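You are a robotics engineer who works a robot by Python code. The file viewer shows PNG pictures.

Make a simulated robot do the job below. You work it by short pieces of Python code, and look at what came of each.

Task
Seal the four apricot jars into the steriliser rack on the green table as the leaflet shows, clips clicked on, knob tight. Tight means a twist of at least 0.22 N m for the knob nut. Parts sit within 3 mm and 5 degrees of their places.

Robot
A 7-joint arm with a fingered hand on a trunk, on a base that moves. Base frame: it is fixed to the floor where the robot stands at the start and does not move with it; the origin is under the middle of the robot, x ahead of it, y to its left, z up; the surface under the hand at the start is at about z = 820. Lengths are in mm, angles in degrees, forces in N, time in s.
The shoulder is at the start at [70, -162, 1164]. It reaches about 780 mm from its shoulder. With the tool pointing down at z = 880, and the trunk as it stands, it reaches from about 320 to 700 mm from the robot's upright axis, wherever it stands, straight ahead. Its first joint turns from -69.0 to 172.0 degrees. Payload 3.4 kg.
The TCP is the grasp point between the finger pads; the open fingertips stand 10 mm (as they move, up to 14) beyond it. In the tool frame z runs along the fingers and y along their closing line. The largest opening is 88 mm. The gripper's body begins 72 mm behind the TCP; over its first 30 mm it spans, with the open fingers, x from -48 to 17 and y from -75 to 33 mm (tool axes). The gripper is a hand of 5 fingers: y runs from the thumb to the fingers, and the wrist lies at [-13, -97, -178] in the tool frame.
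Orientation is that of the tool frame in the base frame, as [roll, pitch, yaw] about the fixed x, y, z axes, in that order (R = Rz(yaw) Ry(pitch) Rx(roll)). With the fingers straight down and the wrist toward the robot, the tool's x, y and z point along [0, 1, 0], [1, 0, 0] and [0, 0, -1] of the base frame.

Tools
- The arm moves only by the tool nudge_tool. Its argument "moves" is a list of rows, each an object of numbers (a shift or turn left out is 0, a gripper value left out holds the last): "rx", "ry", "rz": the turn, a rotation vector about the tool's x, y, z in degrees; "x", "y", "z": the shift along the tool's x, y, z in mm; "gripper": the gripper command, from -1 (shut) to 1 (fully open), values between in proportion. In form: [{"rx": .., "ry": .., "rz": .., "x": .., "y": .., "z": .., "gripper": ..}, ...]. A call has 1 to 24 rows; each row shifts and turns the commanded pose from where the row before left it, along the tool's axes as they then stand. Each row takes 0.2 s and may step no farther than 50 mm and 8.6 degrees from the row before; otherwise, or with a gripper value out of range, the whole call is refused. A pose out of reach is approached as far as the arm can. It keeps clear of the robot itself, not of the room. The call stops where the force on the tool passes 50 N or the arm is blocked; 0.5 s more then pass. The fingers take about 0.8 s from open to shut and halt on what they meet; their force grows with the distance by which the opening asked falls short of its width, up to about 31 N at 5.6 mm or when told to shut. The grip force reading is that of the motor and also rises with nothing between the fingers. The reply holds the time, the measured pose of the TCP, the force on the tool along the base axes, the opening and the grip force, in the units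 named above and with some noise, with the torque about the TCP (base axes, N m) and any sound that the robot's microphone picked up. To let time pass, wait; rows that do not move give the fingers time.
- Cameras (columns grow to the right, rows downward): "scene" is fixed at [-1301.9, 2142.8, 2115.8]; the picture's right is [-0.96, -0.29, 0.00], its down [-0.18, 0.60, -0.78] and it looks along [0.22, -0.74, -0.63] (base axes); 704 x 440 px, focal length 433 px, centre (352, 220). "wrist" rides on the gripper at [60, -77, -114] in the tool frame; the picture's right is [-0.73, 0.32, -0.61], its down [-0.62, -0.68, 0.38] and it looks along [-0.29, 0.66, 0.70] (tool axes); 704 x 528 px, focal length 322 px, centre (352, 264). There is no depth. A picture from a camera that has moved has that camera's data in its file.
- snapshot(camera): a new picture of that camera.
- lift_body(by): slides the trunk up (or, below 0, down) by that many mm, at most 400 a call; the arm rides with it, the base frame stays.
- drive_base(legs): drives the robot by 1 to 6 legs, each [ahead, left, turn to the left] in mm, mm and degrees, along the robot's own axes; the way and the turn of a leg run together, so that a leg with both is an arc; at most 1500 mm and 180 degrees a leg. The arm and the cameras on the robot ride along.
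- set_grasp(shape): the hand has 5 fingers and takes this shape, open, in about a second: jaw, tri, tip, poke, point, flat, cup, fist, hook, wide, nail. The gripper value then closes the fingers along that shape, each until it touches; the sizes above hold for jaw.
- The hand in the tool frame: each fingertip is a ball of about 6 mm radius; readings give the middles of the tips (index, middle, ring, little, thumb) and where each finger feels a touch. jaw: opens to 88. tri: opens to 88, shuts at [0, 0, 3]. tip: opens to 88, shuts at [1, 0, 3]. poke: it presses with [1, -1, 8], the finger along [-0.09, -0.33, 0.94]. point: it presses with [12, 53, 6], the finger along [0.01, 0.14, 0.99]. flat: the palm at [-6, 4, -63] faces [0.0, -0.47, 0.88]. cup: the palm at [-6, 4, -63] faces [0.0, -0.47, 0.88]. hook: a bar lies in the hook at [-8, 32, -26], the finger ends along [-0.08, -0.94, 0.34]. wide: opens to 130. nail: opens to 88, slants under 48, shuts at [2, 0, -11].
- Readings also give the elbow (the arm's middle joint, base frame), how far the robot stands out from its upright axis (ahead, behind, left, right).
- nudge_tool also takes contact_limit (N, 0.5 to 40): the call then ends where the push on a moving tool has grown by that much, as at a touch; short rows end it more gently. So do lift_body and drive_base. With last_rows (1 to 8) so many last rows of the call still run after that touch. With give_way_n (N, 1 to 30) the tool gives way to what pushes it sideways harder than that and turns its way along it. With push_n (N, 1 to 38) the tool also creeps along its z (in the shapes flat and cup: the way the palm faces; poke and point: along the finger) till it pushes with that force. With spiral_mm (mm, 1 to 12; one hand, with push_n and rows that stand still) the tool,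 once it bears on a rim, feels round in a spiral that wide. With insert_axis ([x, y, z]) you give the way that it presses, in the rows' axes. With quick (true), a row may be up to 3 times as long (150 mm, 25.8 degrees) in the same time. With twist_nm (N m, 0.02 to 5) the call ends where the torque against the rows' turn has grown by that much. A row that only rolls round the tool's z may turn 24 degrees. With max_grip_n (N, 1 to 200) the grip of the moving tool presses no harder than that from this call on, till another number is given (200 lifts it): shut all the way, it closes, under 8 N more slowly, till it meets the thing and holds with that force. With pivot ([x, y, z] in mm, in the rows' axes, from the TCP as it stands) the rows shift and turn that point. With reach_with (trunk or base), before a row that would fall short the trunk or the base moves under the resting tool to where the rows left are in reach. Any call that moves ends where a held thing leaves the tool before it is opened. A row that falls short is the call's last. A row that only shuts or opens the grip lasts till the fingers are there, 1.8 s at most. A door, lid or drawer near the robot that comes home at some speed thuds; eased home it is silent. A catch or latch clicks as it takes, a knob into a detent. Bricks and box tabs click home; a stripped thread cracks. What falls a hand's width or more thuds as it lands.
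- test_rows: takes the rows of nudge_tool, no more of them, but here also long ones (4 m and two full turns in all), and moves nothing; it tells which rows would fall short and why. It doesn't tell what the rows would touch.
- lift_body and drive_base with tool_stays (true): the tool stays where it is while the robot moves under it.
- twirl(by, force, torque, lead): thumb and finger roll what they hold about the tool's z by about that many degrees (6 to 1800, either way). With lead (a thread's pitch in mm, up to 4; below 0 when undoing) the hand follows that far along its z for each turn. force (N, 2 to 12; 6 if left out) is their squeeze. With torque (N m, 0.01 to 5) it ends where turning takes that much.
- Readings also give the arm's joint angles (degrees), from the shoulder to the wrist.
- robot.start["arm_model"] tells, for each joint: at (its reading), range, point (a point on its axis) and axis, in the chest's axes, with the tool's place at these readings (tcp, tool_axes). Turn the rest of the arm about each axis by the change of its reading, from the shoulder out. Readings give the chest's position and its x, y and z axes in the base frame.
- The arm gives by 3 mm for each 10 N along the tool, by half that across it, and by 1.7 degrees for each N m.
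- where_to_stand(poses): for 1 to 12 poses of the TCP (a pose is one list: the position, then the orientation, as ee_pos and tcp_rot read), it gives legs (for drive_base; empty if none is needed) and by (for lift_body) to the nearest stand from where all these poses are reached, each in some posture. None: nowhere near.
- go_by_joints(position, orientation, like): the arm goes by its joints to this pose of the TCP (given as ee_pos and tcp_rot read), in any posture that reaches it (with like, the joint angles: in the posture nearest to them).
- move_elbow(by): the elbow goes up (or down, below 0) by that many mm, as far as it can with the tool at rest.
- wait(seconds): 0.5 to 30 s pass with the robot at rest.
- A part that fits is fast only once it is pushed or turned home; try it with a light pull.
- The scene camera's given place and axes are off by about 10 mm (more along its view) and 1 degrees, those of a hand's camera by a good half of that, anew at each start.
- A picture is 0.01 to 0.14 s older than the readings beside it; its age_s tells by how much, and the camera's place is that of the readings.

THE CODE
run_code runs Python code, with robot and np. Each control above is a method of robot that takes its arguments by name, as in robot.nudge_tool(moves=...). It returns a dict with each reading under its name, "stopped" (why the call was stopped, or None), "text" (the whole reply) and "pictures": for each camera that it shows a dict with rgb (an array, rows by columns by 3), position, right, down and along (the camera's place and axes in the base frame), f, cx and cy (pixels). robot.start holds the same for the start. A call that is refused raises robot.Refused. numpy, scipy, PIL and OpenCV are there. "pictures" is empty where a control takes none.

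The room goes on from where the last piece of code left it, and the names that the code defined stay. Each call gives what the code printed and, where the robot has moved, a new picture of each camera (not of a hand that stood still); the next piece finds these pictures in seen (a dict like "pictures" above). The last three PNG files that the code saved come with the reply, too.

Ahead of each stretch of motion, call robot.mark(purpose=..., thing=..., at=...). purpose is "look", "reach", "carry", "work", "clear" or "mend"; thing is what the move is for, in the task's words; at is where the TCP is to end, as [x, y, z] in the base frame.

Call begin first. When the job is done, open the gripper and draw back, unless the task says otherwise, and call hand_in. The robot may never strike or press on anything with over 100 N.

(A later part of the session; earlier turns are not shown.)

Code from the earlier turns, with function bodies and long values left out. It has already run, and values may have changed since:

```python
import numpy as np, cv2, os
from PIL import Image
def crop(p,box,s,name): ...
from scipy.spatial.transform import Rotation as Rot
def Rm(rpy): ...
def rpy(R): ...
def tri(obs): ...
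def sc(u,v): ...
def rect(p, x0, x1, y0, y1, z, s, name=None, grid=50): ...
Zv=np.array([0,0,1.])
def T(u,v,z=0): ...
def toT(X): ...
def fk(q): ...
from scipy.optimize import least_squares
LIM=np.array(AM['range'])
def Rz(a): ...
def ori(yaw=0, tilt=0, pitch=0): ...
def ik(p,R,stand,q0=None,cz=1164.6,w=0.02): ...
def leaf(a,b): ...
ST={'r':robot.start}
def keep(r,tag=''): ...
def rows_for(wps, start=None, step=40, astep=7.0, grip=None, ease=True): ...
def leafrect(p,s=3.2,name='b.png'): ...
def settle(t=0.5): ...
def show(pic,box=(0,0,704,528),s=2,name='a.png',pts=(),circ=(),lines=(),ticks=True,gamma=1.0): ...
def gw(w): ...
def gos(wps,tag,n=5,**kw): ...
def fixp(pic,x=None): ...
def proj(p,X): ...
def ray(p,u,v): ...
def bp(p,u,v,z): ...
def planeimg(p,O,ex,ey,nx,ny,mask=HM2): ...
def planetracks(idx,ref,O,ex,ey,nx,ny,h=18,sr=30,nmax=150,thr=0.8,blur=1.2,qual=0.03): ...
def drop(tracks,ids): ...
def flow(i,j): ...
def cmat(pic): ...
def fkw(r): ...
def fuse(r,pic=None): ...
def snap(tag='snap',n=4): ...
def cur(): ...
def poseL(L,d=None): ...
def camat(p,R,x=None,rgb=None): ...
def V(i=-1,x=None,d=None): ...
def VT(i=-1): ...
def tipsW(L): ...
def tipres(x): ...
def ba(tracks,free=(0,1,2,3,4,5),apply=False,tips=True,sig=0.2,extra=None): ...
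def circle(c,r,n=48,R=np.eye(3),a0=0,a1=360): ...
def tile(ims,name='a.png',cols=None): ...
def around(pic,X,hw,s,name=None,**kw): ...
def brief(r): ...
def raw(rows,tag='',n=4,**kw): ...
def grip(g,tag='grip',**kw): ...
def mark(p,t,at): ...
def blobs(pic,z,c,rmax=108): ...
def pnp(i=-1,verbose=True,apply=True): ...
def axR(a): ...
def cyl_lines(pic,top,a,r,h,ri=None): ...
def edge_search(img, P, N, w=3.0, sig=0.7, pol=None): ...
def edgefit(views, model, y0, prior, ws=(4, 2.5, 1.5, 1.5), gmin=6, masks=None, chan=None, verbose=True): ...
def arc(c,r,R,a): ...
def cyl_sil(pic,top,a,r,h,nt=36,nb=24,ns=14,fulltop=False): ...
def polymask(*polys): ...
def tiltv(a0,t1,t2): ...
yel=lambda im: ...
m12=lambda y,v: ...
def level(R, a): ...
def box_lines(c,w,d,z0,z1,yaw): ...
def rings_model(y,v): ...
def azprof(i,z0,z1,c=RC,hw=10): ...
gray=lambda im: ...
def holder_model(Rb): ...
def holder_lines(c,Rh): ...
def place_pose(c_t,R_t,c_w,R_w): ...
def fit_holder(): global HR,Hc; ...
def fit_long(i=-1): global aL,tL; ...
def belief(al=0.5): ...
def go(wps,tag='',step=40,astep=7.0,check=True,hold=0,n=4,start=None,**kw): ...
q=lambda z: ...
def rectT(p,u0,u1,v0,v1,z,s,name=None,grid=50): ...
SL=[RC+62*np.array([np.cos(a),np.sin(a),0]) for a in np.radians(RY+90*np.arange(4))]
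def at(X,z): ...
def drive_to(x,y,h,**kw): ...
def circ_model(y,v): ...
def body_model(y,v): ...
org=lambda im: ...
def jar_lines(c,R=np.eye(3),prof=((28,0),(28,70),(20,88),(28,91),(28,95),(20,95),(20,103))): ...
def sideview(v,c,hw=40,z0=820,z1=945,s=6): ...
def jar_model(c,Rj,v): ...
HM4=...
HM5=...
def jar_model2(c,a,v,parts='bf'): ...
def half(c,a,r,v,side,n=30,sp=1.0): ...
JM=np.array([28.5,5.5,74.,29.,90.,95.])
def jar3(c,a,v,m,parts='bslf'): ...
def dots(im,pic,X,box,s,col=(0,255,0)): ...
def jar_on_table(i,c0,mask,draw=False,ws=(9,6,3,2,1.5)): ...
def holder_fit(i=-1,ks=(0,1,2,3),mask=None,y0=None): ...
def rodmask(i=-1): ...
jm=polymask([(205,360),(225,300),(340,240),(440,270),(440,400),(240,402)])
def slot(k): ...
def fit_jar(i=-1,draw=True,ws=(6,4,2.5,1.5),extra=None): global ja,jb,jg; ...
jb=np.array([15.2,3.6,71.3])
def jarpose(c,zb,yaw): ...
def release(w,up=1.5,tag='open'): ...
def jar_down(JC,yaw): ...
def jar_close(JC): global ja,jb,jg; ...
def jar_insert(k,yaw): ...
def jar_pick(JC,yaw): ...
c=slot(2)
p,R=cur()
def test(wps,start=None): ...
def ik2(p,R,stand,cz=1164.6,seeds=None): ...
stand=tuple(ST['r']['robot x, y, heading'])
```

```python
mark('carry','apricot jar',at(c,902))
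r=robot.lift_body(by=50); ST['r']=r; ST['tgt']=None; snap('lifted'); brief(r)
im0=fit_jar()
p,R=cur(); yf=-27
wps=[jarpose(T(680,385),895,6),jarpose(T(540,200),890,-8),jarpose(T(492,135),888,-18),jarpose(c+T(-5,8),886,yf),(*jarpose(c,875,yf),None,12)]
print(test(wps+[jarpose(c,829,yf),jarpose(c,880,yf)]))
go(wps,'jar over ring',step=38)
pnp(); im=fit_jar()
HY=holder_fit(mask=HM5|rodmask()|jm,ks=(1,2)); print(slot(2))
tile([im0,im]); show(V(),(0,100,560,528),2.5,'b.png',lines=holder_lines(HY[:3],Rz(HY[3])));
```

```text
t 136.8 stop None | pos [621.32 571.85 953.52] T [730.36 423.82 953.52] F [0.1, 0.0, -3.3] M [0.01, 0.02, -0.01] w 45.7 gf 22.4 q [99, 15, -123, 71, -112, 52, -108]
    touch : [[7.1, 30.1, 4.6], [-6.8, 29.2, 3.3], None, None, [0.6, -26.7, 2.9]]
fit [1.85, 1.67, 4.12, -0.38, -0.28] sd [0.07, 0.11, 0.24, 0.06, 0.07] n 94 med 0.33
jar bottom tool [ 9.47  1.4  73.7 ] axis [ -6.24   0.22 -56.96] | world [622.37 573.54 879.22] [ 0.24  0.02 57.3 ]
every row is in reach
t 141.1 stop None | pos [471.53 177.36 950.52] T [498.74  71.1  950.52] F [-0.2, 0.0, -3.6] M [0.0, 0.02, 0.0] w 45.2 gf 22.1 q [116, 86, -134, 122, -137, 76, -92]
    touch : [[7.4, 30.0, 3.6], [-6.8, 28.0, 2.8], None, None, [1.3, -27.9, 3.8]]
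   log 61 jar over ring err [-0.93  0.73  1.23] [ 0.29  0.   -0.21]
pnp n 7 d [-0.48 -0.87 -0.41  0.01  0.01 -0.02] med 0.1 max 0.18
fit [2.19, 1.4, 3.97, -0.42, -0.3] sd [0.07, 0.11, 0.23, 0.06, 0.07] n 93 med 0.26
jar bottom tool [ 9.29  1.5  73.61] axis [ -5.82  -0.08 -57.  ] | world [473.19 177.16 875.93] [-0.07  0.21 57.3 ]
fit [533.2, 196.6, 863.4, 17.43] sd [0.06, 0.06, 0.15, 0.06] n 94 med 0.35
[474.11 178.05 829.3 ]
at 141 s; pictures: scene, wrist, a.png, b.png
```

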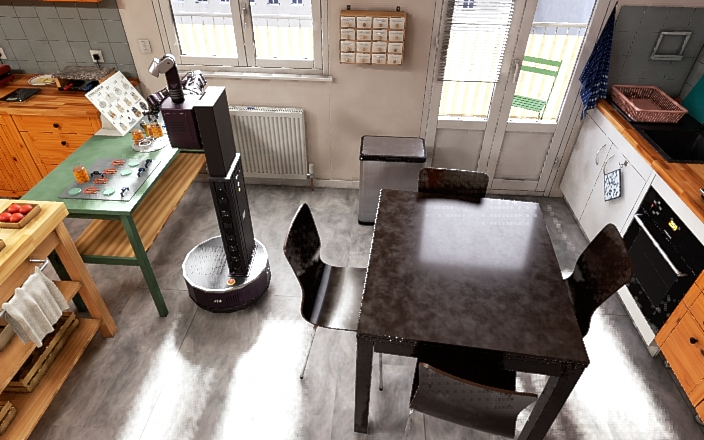

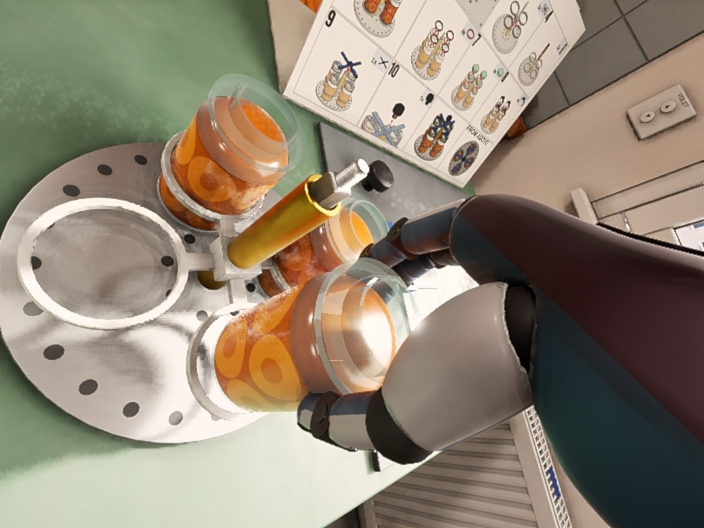

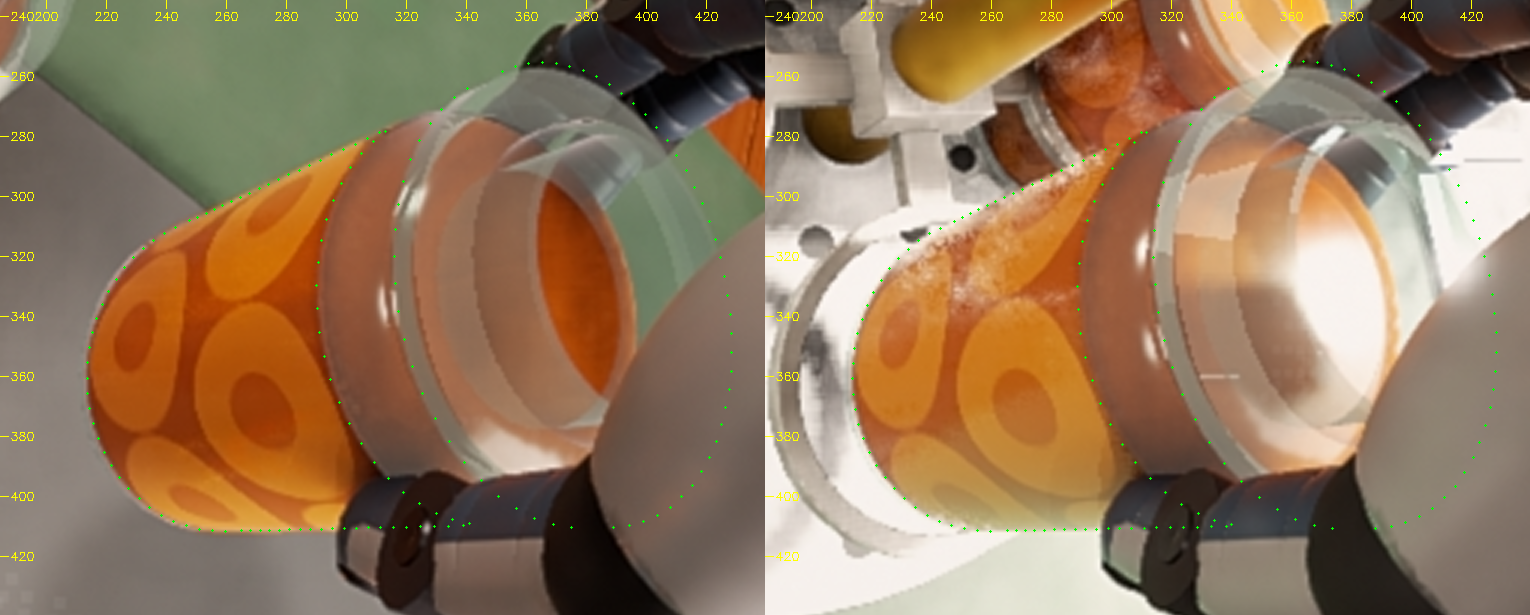

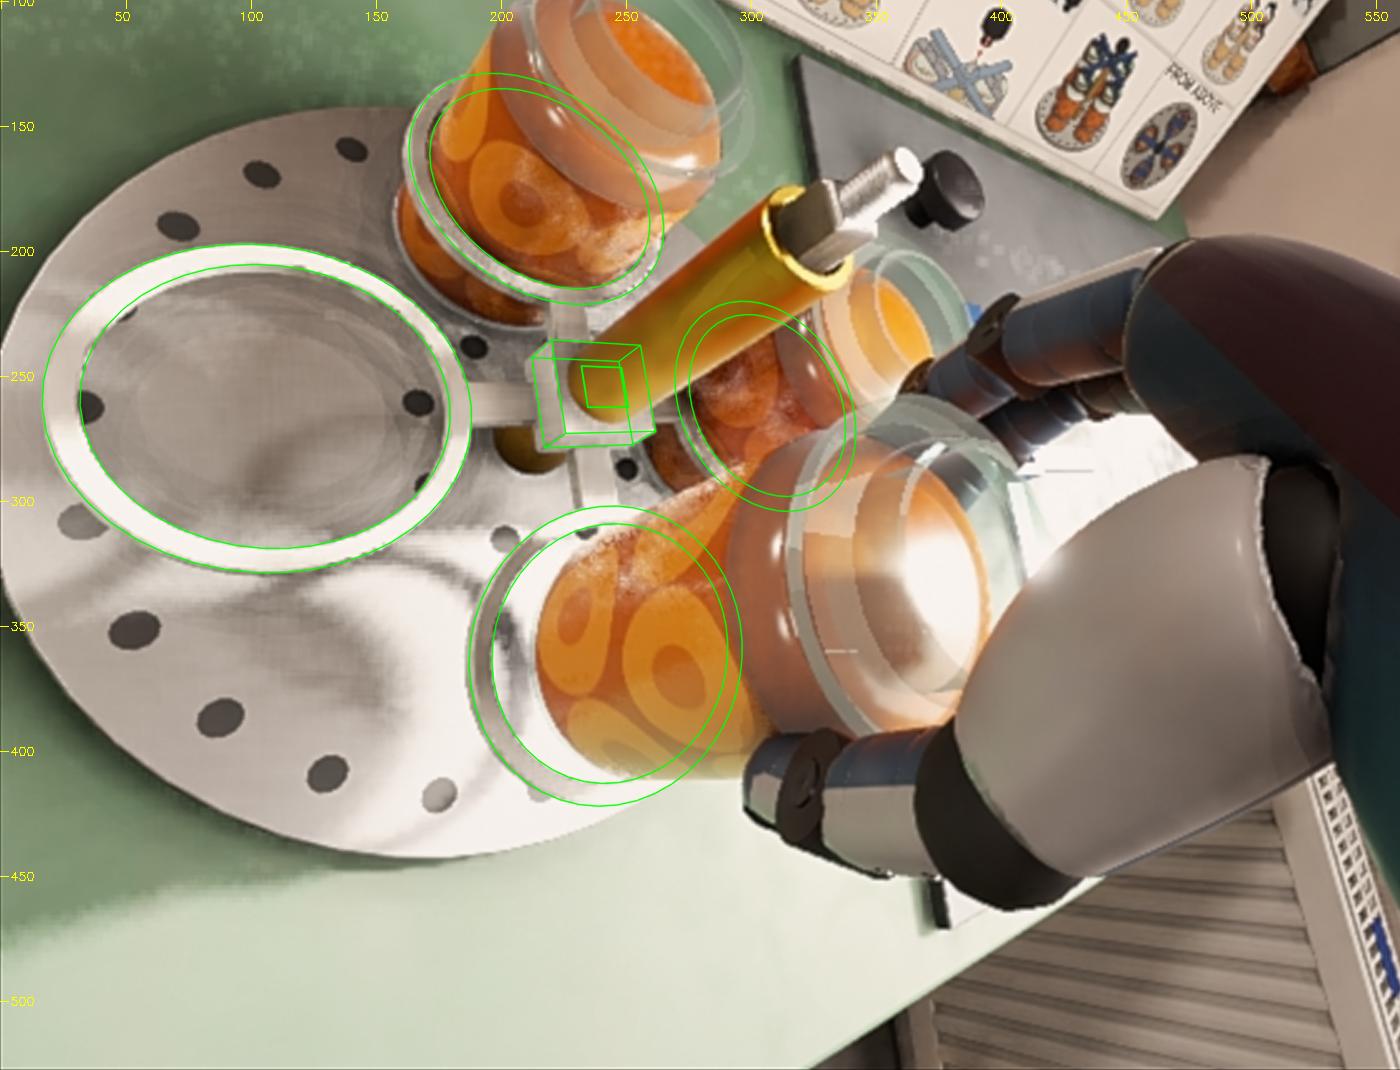

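```python
def jar_insert(k,yaw):
    c=slot(k); d=SL[k]-c; c2=c+d*min(1,1.3/np.linalg.norm(d))
    r=go([jarpose(c,869,yaw),(*jarpose(c,857,yaw),None,3),(*jarpose(c2,833,yaw),None,6),(*jarpose(c2,827.3,yaw),None,2)],'jar down',step=4,contact_limit=5,hold=2)
    pnp(); im=fit_jar(); print('slot',c,'nominal',SL[k]); tile([im]); return r
def jar_in_rack(i,k,mask,parts='lf'):
    return edgefit([V(i)],lambda y,v:jar3(y[:3],Zv,v,JM,parts),SL[k],[2,2,.2],gmin=3,masks=[mask],ws=(4,3,2,1.5))
y=jar_in_rack(-1,0,HM5|rodmask(),'slf'); print(y-SL[0])
jar_insert(2,yf);
```

```text
fit [591.67, 215.94, 829.17] sd [0.15, 0.06, 0.12] n 121 med 0.53
[-0.69 -0.9  -0.13]
t 144.5 stop stopped in row 15: the force on the tool changed by as much as was asked; the commanded pose now lies on the row's line, as far along as the tool got | pos [473.42 177.73 905.05] T [500.66  71.05 905.05] F [-0.4, -0.3, -0.6] M [0.02, 0.05, -0.05] w 45.2 gf 22.1 q [108, 81, -137, 119, -143, 69, -84]
    touch : [[5.4, 29.4, 4.0], [-6.8, 28.6, 2.8], None, None, [1.8, -26.7, 3.2]]
    stopped in row 15 : the force on the tool changed by as much as was asked; the commanded pose now lies on the row's line, as far along as the tool got
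   log 62 jar down err [0.67 1.73 3.57] [-0.15  0.02 -0.19]
pnp n 7 d [-0.42 -1.11 -0.05  0.02  0.01 -0.04] med 0.05 max 0.33
fit [2.42, 1.29, 4.09, 0.39, 0.29] sd [0.07, 0.12, 0.24, 0.06, 0.08] n 92 med 0.27
jar bottom tool [10.01  1.03 73.68] axis [ -6.21   0.21 -56.96] | world [474.91 178.22 830.67] [ 0.11 -0.35 57.3 ]
slot [474.11 178.05 829.3 ] nominal [475.15 176.36 829.3 ]
at 145 s; pictures: scene, wrist, a.png
```

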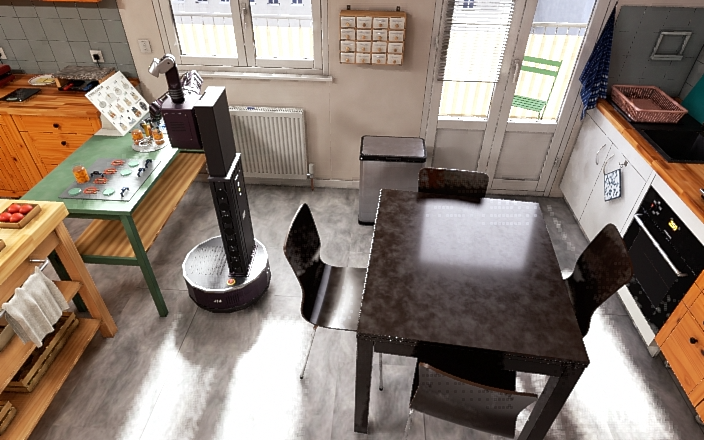

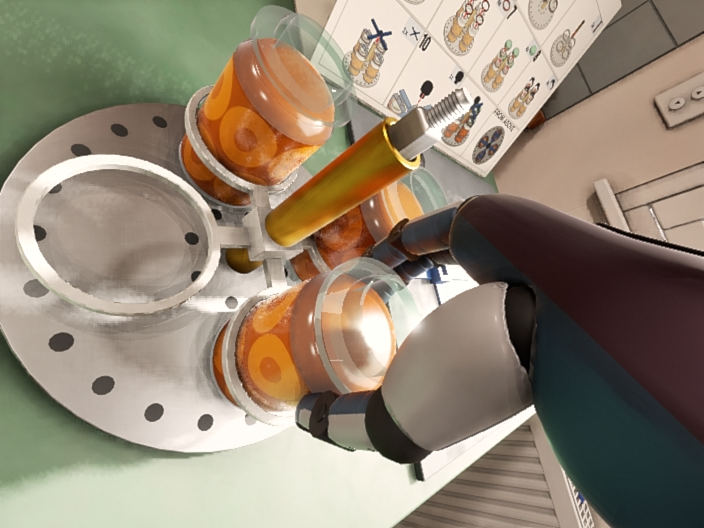

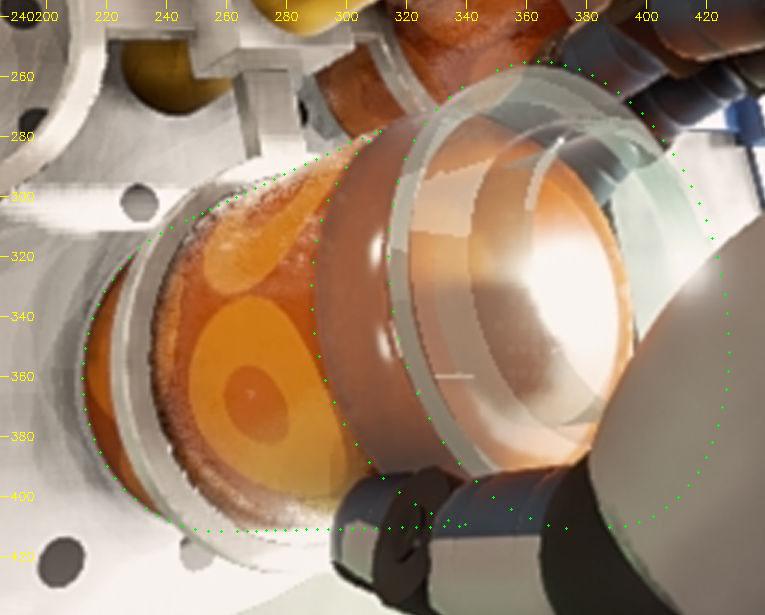

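```python
p,R=cur(); ST['tgt']=None
go([(p+[0.1,-0.8,0.5],R),(p+[0.2,-1.7,0.3],R),(p+[0.2,-1.7,-0.6],R)],'ease',hold=2)
pnp(); im=fit_jar(); print(SL[2]); HY=holder_fit(mask=HM5|rodmask()|jm,ks=(1,))
```

```text
t 145.6 stop None | pos [473.59 175.75 904.6 ] T [500.4   69.08 904.6 ] F [-1.6, 0.9, 0.8] M [-0.02, 0.04, 0.03] w 44.8 gf 22.2 q [108, 82, -137, 118, -143, 69, -84]
    mean force : [-1.49, 0.7, 0.18]
    touch : [[6.9, 29.9, 3.4], [-6.3, 28.6, 3.1], None, None, [1.3, -27.0, 2.7]]
   log 63 ease err [0.39 0.83 0.2 ] [-0.03 -0.05  0.02]
pnp n 7 d [-0.28 -0.73  0.2  -0.02  0.01 -0.05] med 0.09 max 0.31
fit [2.34, 1.33, 4.26, 0.12, 0.11] sd [0.07, 0.11, 0.24, 0.06, 0.07] n 91 med 0.29
jar bottom tool [10.07  0.94 73.83] axis [ -6.33   0.32 -56.95] | world [475.21 176.65 830.32] [ 0.12 -0.46 57.3 ]
[475.15 176.36 829.3 ]
fit [533.15, 196.51, 863.27, 18.8] sd [0.46, 0.16, 0.13, 0.46] n 58 med 0.3
at 146 s; pictures: scene, wrist
```

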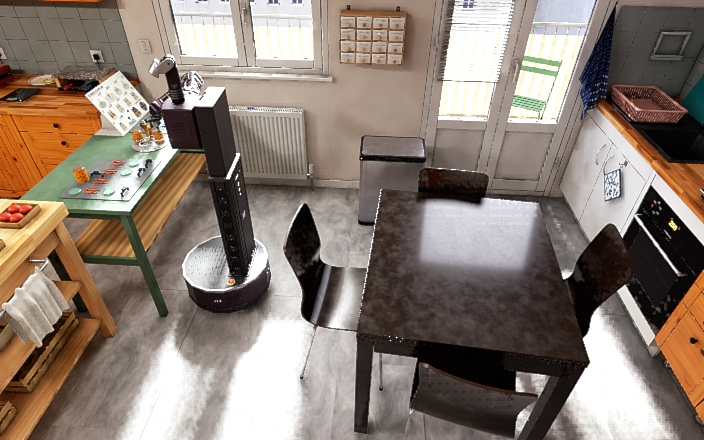

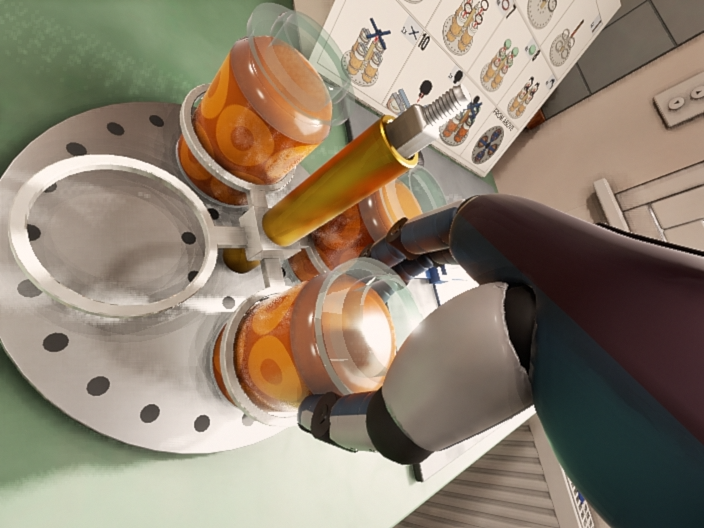

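```python
p,R=cur(); mark('clear','apricot jar',p+[0,0,48])
release(71,0.5)
p,R=cur()
go([(p+[0,0,25],R,None,14),(p+[0,0,50],R)],'up',step=25)
Image.fromarray(V()['rgb']).save('b.png')
J3=jar_on_table(57,T(733,517,829),HM4); print(toT(J3))
JC=J3; Rg=ori(25,-6)
mark('reach','apricot jar',at(JC,902))
go([(T(490,110,985),ori(-18,-6)),(T(520,220,1000),ori(0,-6),gw(80)),(at(JC,985)-8*Rg[:,1]-T(10,20),Rg),(at(JC,960)-3*Rg[:,1],Rg)],'over jar',step=44)
JC=jar_on_table(-1,JC,HM4); box=(160,250,400,460)
tile([dots(show(V(),box,3.5,None),V(),jar3(JC,Zv,V(),JM)[0],box,3.5)])
```

```text
t 147.4 stop None | pos [473.82 175.26 903.56] T [500.53  68.55 903.56] F [0.3, 0.5, 0.5] M [0.0, 0.03, 0.0] w 71.8 gf 0.1 q [108, 82, -137, 118, -143, 69, -84]
   log 64 open
t 148.7 stop None | pos [474.29 175.66 954.23] T [501.06  68.84 954.23] F [-0.5, 0.4, 0.0] M [0.0, 0.01, -0.01] w 71.8 gf 0.1 q [114, 86, -131, 122, -136, 77, -93]
   log 65 up err [0.46 0.4  0.67] [-0.05  0.01  0.02]
fit [601.97, 662.55, 829.02] sd [0.07, 0.07, 0.2] n 49 med 0.42
[731.1  516.55 829.02]
t 152.8 stop None | pos [598.2  661.76 960.91] T [727.25 516.6  960.91] F [0.0, -0.6, 1.6] M [0.01, 0.02, 0.01] w 80.7 gf 0.0 q [93, 7, -111, 62, -114, 54, -122]
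   log 66 over jar err [-1.05  0.48  0.91] [-0.2   0.03 -0.15]
fit [602.87, 664.34, 828.97] sd [0.07, 0.06, 0.19] n 70 med 0.3
at 153 s; pictures: scene, wrist, b.png, a.png
```

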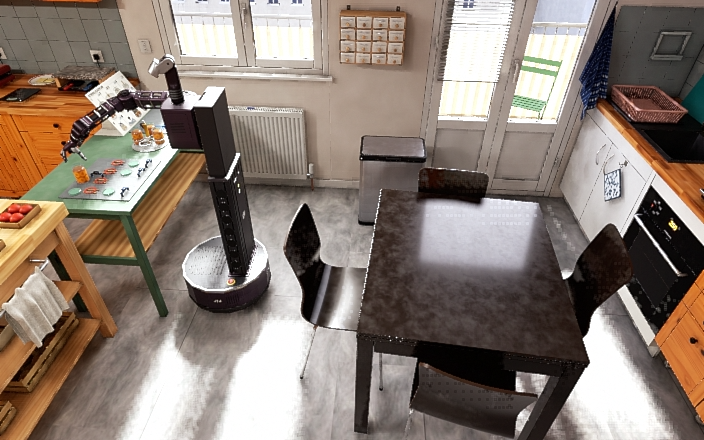

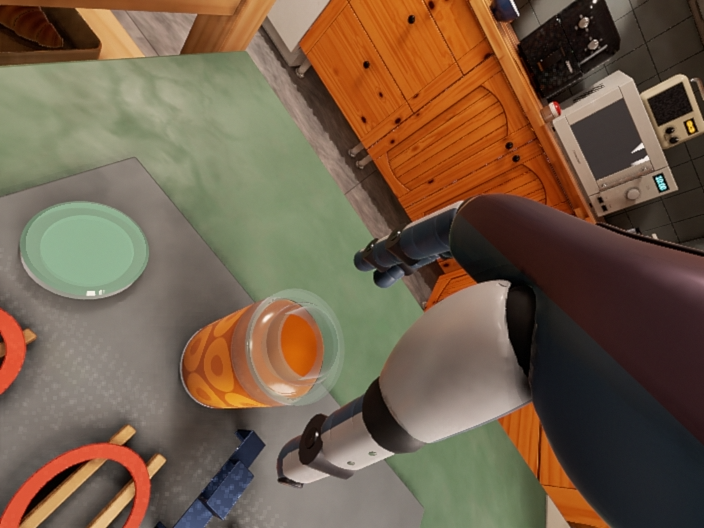

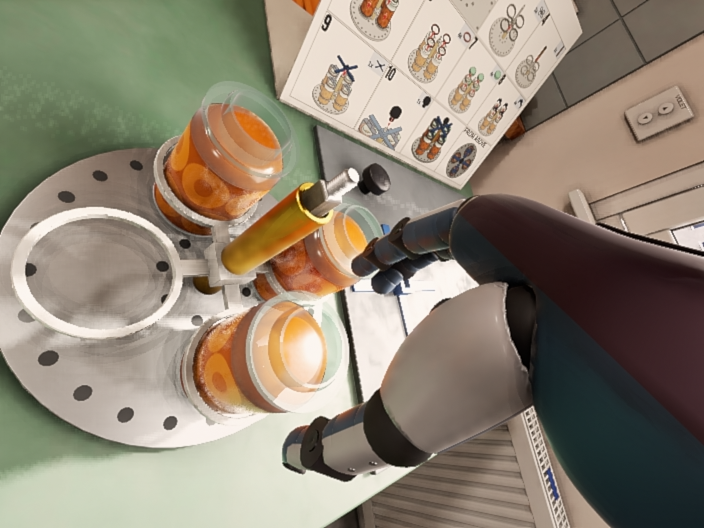

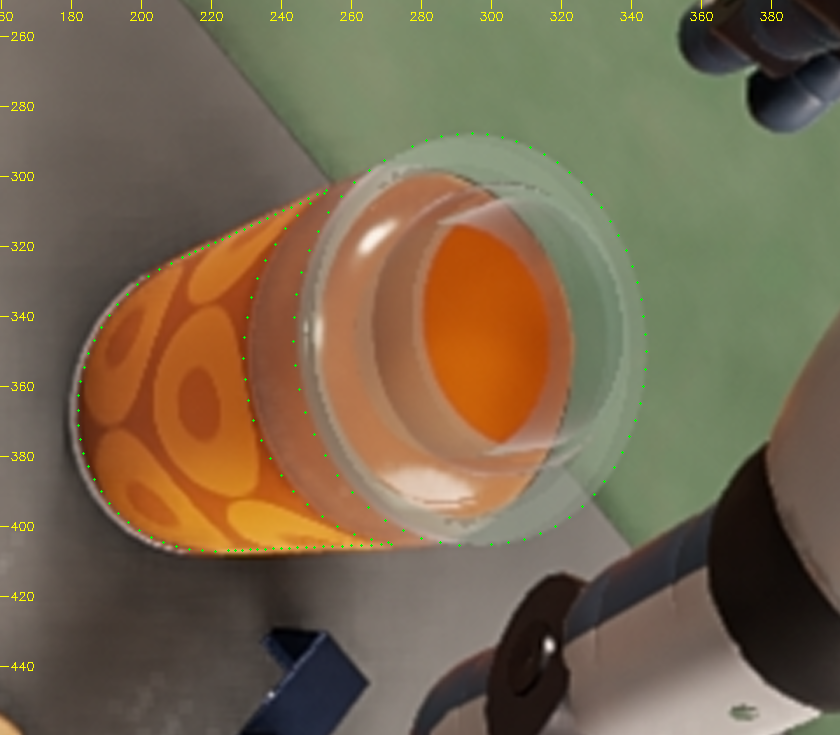

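```python
im0=jar_pick(JC,25)
c=slot(1); mark('carry','apricot jar',at(c,902))
p,R=cur(); yf=13
wps=[(p+[0,0,12],R,None,6),(p+[-4,-4,65],R,None,22),jarpose(T(620,300),900,16),jarpose(c+T(4,22),892,yf),(*jarpose(c,875,yf),None,12)]
print(test(wps+[jarpose(c,829,yf),jarpose(c,880,yf)]))
go(wps,'jar over ring',step=38)
pnp(); im=fit_jar()
HY=holder_fit(mask=HM5|rodmask()|jm,ks=(1,)); print(slot(1))
tile([im0,im]); show(V(),(0,100,560,528),2.5,'b.png',lines=holder_lines(HY[:3],Rz(HY[3])));
```

```text
t 154.0 stop None | pos [603.3  662.55 902.71] T [732.4  516.26 902.71] F [0.3, 0.6, 1.8] M [-0.04, 0.04, 0.01] w 80.7 gf 0.0 q [86, 4, -113, 55, -117, 48, -122]
    touch : [None, None, [-20.8, 3.9, -26.0], None, None]
   log 67 at jar err [ 1.12 -0.92 -0.29] [-0.14 -0.01  0.3 ]
fit [603.11, 664.31, 828.85] sd [0.07, 0.04, 0.18] n 60 med 0.2
jar axis at tip height, tool [1.95 0.58 2.52]
t 155.8 stop None | pos [603.19 662.   902.2 ] T [732.17 515.75 902.2 ] F [-0.4, -1.5, 1.9] M [0.0, 0.03, -0.04] w 52.6 gf 22.2 q [86, 4, -113, 55, -117, 48, -122]
    mean force : [0.47, 0.08, 1.86]
    touch : [[6.4, 30.5, 4.2], [-5.5, 29.4, 2.8], [-22.3, 1.7, -29.7], None, [-0.1, -27.2, 3.0]]
   log 68 grip jar
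   tips [[6.9, 34.0, 3.4], [-8.8, 32.4, 3.0], [-20.8, -6.3, -47.3], [-30.8, -6.7, -52.8], [-0.2, -30.7, 3.5]]
fit [602.95, 664.33, 828.94] sd [0.07, 0.05, 0.18] n 56 med 0.19
grip point [2.55 0.79 3.  ]
fit [2.59, 1.1, 2.45, 0.51, 0.57] sd [0.07, 0.13, 0.26, 0.07, 0.08] n 92 med 0.41
jar bottom tool [10.77  0.59 71.97] axis [ -6.7    0.42 -56.91] | world [602.3  664.82 829.49] [ 0.73 -0.22 57.29]
every row is in reach
t 161.0 stop None | pos [509.21 255.86 945.44] T [552.52 139.58 945.44] F [-0.8, 0.0, -2.6] M [0.01, -0.02, -0.01] w 44.4 gf 22.5 q [104, 80, -123, 118, -134, 51, -124]
    touch : [[8.0, 30.3, 3.7], [-6.6, 28.1, 3.0], None, None, [0.3, -26.3, 1.7]]
   log 69 jar over ring err [-3.39  3.2  -2.29] [ 0.14 -0.02 -0.3 ]
pnp n 6 d [-0.16 -1.47  0.63 -0.02  0.02 -0.04] med 0.04 max 0.46
fit [2.95, 0.96, 2.22, -1.27, 0.01] sd [0.07, 0.12, 0.23, 0.07, 0.08] n 92 med 0.39
jar bottom tool [ 9.6   0.43 71.9 ] axis [ -5.44   0.44 -57.04] | world [509.75 255.85 873.54] [-0.27  1.11 57.29]
fit [533.13, 196.59, 863.22, 18.65] sd [0.47, 0.26, 0.54, 0.46] n 32 med 0.39
[513.32 255.26 829.3 ]
at 161 s; pictures: scene, wrist, a.png, b.png
```

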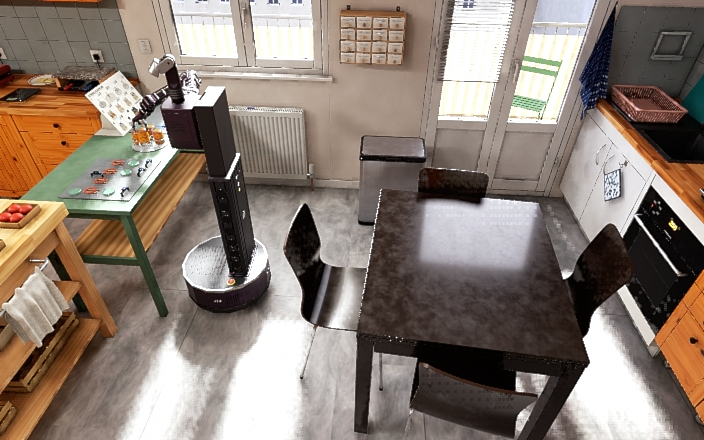

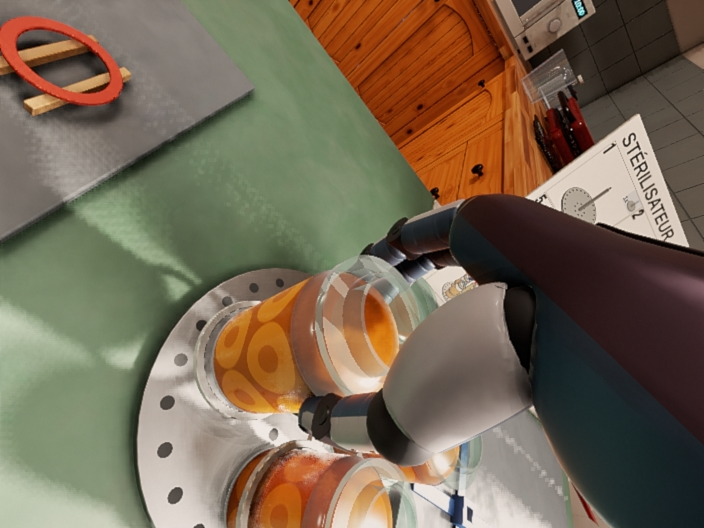

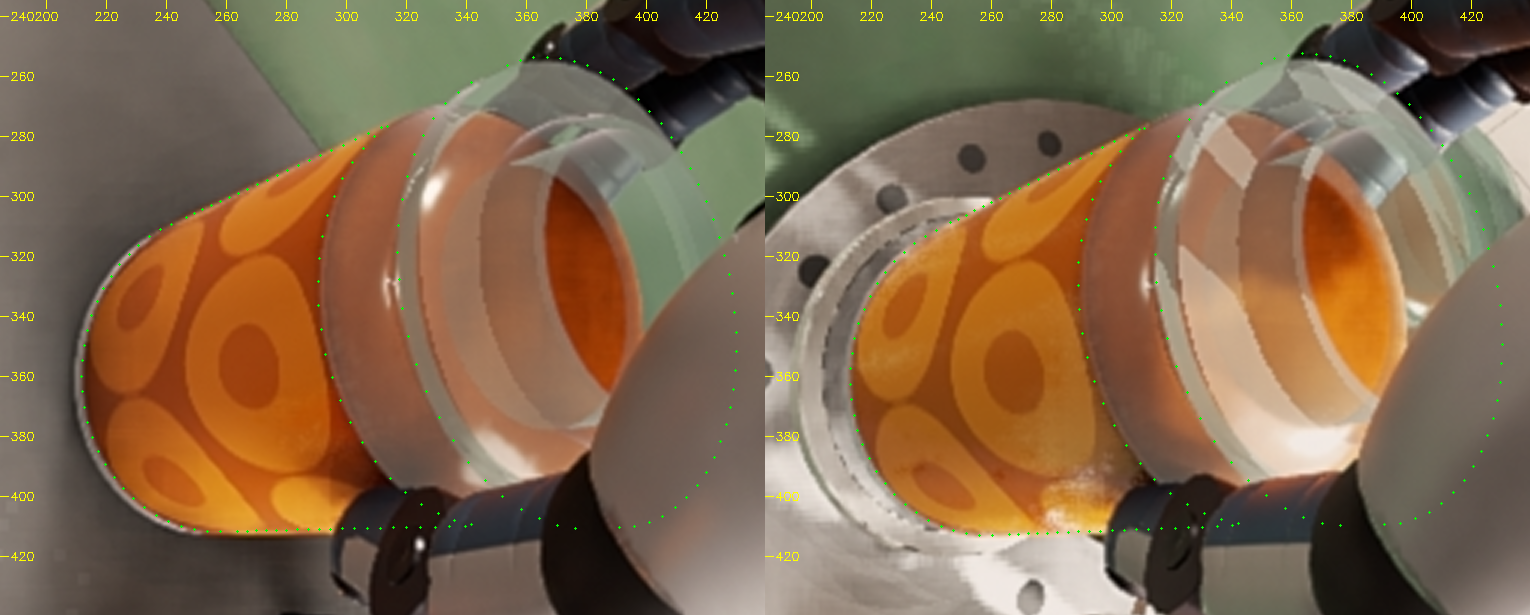

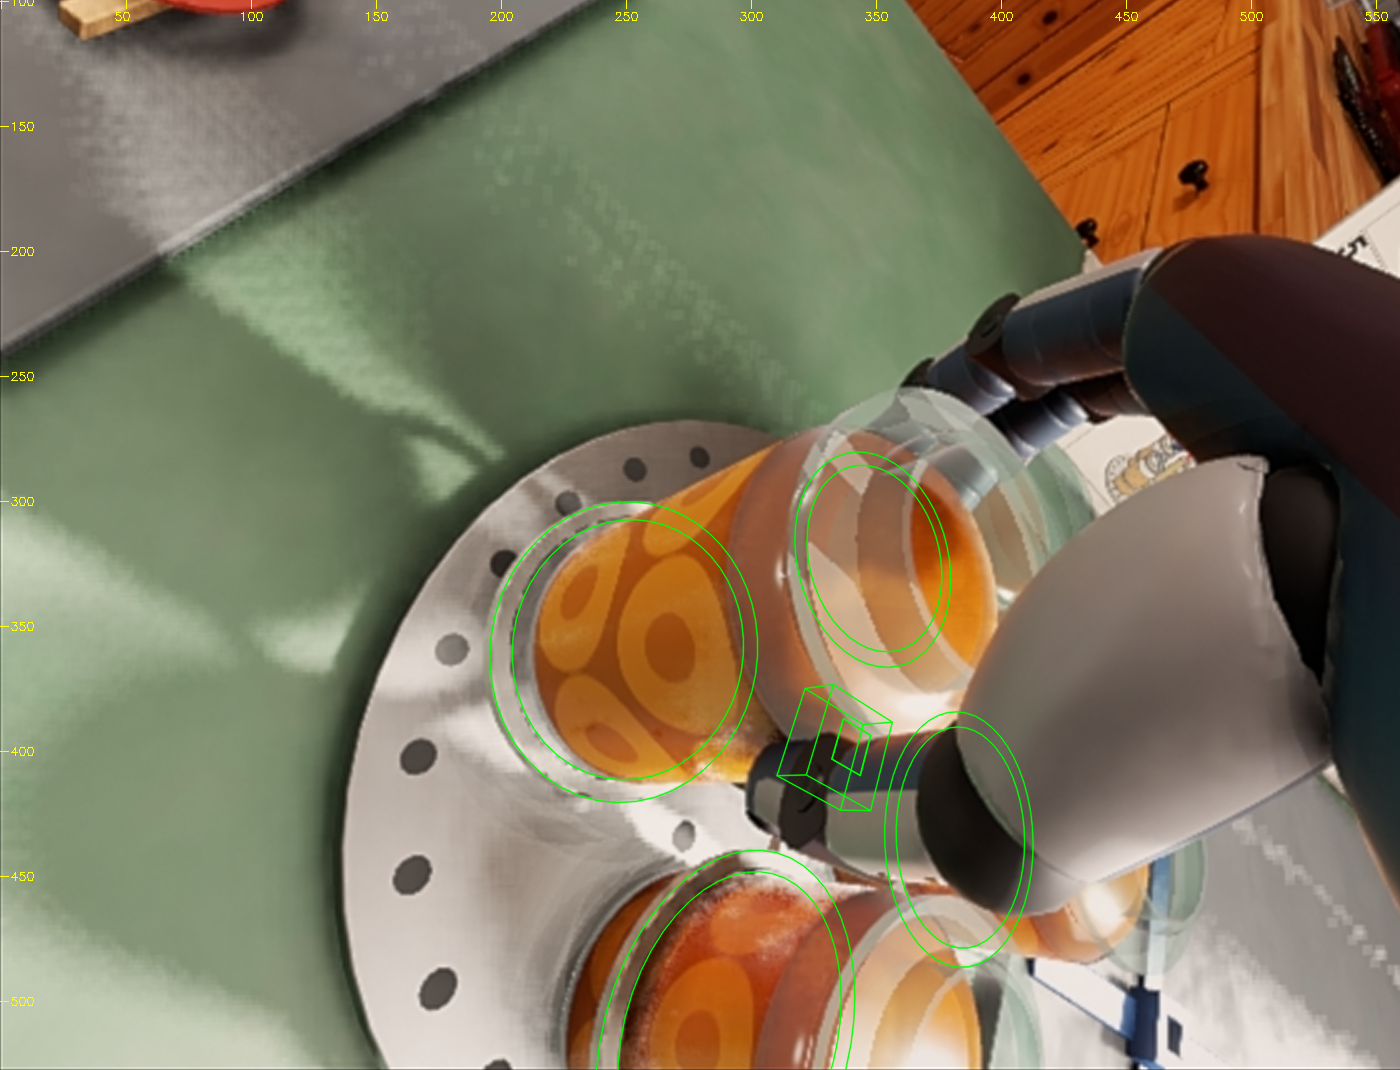

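```python
go([jarpose(slot(1),868.5,yf)],'centre',step=3,start=belief(0.25))
pnp(); im=fit_jar(draw=False); p,R=cur(); off=(p+R@jb-slot(1))[:2]; print(off); assert np.linalg.norm(off)<2.2
c=slot(1); c2=SL[1]
r=go([(*jarpose(c,866,yf),None,3),(*jarpose(c,857,yf),None,3),(*jarpose(c2,834,yf),None,6),(*jarpose(c2,828,yf),None,2)],'jar down',step=4,contact_limit=5,hold=2)
pnp(); im=fit_jar(); print('nominal',SL[1]); tile([im])
```

```text
t 161.8 stop None | pos [513.76 254.4  940.67] T [556.64 137.17 940.67] F [0.4, -1.0, -2.2] M [-0.01, -0.03, 0.0] w 44.4 gf 21.9 q [103, 80, -123, 116, -133, 48, -124]
    touch : [[6.4, 29.8, 3.7], [-7.2, 28.3, 2.9], None, None, [0.3, -27.0, 1.8]]
   log 70 centre err [ 0.78  2.01 -0.31] [ 0.29 -0.29  0.07]
pnp n 5 d [ 0.12 -1.39 -0.12 -0.03  0.02 -0.05] med 0.08 max 0.44
fit [3.05, 0.75, 1.84, 0.07, -0.08] sd [0.07, 0.12, 0.23, 0.07, 0.08] n 92 med 0.32
jar bottom tool [ 9.78  0.32 71.51] axis [ -5.51   0.35 -57.03] | world [514.4  256.4  868.45] [-0.33 -0.35 57.3 ]
[1.08 1.13]
t 165.0 stop stopped in row 13: the force on the tool changed by as much as was asked; the commanded pose now lies on the row's line, as far along as the tool got | pos [514.28 252.97 902.12] T [556.84 135.66 902.12] F [-0.5, 0.0, -1.3] M [0.0, 0.05, 0.01] w 44.4 gf 21.9 q [95, 78, -121, 113, -139, 44, -120]
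    mean force : [1.36, -0.09, 1.21]
    touch : [[6.7, 29.7, 3.4], [-6.2, 27.9, 3.0], None, None, [-0.6, -27.2, 2.8]]
    stopped in row 13 : the force on the tool changed by as much as was asked; the commanded pose now lies on the row's line, as far along as the tool got
   log 71 jar down err [0.86 0.72 2.  ] [ 0.18  0.26 -0.03]
pnp: too few holes 2
fit [2.94, 0.72, 1.85, 0.04, 0.15] sd [0.07, 0.12, 0.25, 0.07, 0.08] n 87 med 0.4
jar bottom tool [ 9.72  0.11 71.51] axis [ -5.55   0.5  -57.03] | world [513.85 256.05 830.01] [ 0.42 -0.19 57.3 ]
nominal [513.51 255.2  829.3 ]
at 165 s; pictures: scene, wrist, a.png
```

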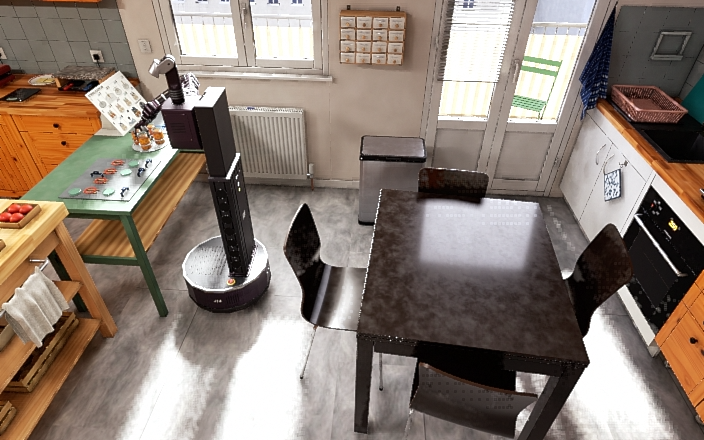

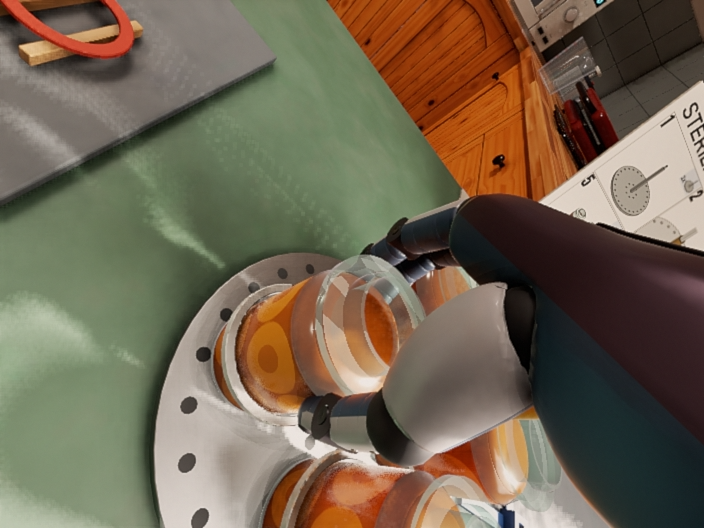

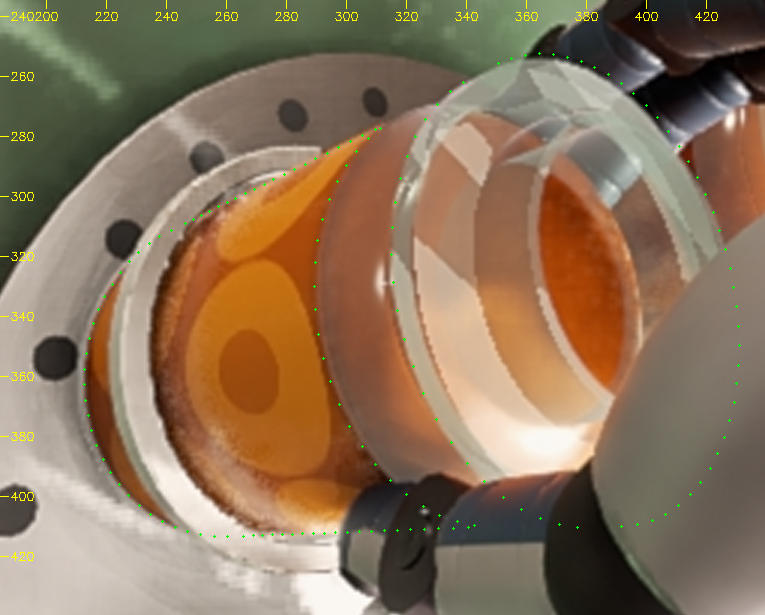

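```python
red=lambda im:np.stack([(im[...,0]-1.0*im[...,1])/(im[...,0]+im[...,1]+20)*250],-1)
def ring_sil(c,a,v,ro,ri,h,n=30):
    # c: centre of top face; silhouettes of a flat ring
    o=[half(c,a,ro,v,'far',n),half(c-a*h,a,ro,v,'near',n),half(c,a,ri,v,'near',n,0.9),half(c-a*h,a,ri,v,'far',n,0.9)]
    return np.vstack([x[0] for x in o]),np.vstack([x[1] for x in o])
yr=edgefit([V(i) for i in (15,16,27,37,69,71,34,35)],lambda y,v:ring_sil(y[:3],Zv,v,*y[3:6]),[*T(641,328)[:2],839,27.5,21,3],[4,4,3,2,2,2],chan=red,gmin=8,ws=(6,4,3,2,1.5)); print(toT(yr[:3]))
RG=[yr[:3]]
for vv,views in ((422,(41,40,15,14)),(517,(41,40,66,14)),(611,(41,42,43,44))):
    y=edgefit([V(i) for i in views],lambda y,v:ring_sil(y[:3],Zv,v,*yr[3:6]),[*T(641,vv)[:2],yr[2]],[5,5,1],chan=red,gmin=8,ws=(6,4,3,2,1.5),masks=[HM4]*4); RG.append(y); print(toT(y))
tile([rectT(V(i),595,685,285,370,yr[2]-yr[5],6,None,10) for i in (69,16,34)])
stand=tuple(ST['r']['robot x, y, heading'])
for k in range(4): print(k,[(yaw,round(ik2(at(RG[k],842),ori(yaw,0),stand,1214)[0])) for yaw in (-77,-60,-45,12,70,85,102)])
```

```text
fit [553.92, 461.94, 838.6, 28.11, 21.21, 2.62] sd [0.04, 0.08, 0.07, 0.04, 0.04, 0.08] n 892 med 0.45
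[640.77 331.1  838.6 ]
fit [529.12, 548.99, 838.25] sd [0.05, 0.07, 0.05] n 463 med 0.53
[635.41 421.45 838.25]
fit [510.42, 643.36, 838.36] sd [0.04, 0.03, 0.06] n 428 med 0.51
[637.57 517.64 838.36]
fit [493.86, 734.62, 839.63] sd [0.14, 0.08, 0.15] n 462 med 0.48
[641.16 610.32 839.63]
0 [(-77, 4), (-60, 8), (-45, 11), (12, 19), (70, -45), (85, -75), (102, -6)]
1 [(-77, 0), (-60, 6), (-45, 9), (12, 21), (70, -90), (85, -56), (102, -83)]
2 [(-77, -90), (-60, -2), (-45, 5), (12, 24), (70, -6), (85, -44), (102, -79)]
3 [(-77, -90), (-60, -90), (-45, -90), (12, 16), (70, -7), (85, -6), (102, -90)]
at 165 s; pictures: a.png
```

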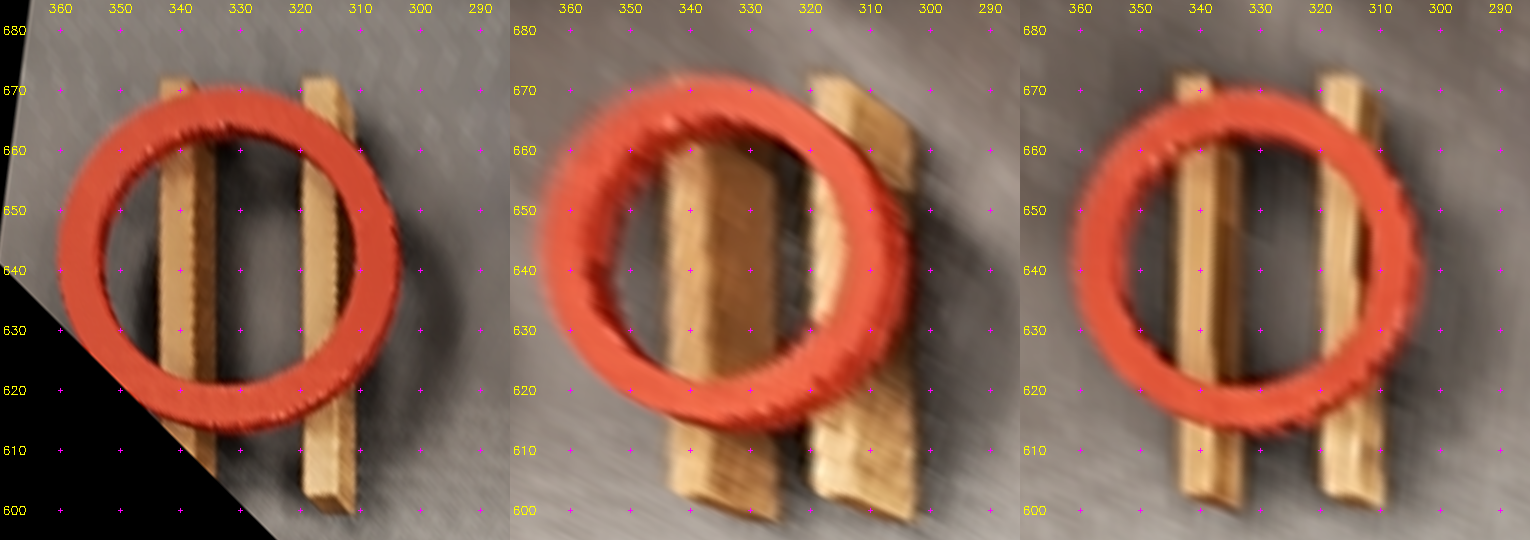

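```python
for u0,v0,h,cz in [(88,560,15.5,1214),(88,600,15.5,1214),(88,600,5,1214)]:
    st=(*T(u0,v0)[:2],h); f=lambda p,yaw:round(ik2(p,ori(yaw,0),st,cz)[0])
    print(u0,v0,h,cz,'R',[(f(at(RG[k],842),-46),f(at(RG[k],900),-46)) for k in range(4)],'L',[f(T(547,328,838),0),f(T(547,422,838),5),f(T(547,611,838),25),f(T(720,618,838),30)],'S',[(f(at(SL[k],930),-26),f(at(SL[k],1000),-26)) for k in range(4)])
```

```text
88 560 15.5 1214 R [(12, 10), (10, 9), (9, 8), (6, 5)] L [5, 6, 14, 30] S [(32, 24), (22, 13), (31, 18), (38, 27)]
88 600 15.5 1214 R [(14, 11), (10, 9), (9, 8), (8, 7)] L [7, 4, 10, 37] S [(36, 28), (28, 17), (37, 22), (34, 29)]
88 600 5 1214 R [(15, 13), (12, 11), (10, 10), (3, 4)] L [10, 8, 14, 20] S [(36, 30), (28, 22), (34, 24), (34, 31)]
at 165 s; pictures: none, as the robot has not moved
```

```python
p,R=cur(); mark('clear','apricot jar',p+[0,0,55])
release(73,0.5)
p,R=cur()
go([(p+[0,0,25],R,None,14),(p+[0,0,58],R)],'up',step=28)
pnp(); Image.fromarray(V()['rgb']).save('b.png')
mark('reach','rubber ring',at(RG[0],841))
drive_to(*T(88,583)[:2],12.5)
```

```text
t 166.8 stop None | pos [514.34 252.97 902.66] T [556.9  135.64 902.66] F [-1.0, 0.2, 0.1] M [0.0, -0.01, 0.03] w 76.3 gf 0.1 q [95, 78, -121, 113, -139, 44, -120]
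   log 72 open
t 168.2 stop None | pos [513.09 251.88 960.92] T [555.44 134.86 960.92] F [-0.2, -0.2, 0.1] M [0.0, -0.04, 0.01] w 76.3 gf 0.0 q [102, 82, -116, 117, -128, 52, -130]
   log 73 up err [-1.26 -1.08  0.27] [0.02 0.02 0.  ]
pnp n 4 d [-0.06 -0.43 -0.06 -0.01  0.   -0.05] med 0.05 max 0.13
t 169.8 stop None | pos [485.66 348.27 960.53] T [549.52 234.9  960.53] F [-0.2, 0.6, 0.2] M [-0.02, 0.0, 0.01] w 76.3 gf 0.0 q [102, 82, -116, 117, -128, 52, -130]
   base [-39.5, 586.3, 12.6] [ 88.33 580.95   0.  ] log 74
at 170 s; pictures: scene, wrist, b.png
```

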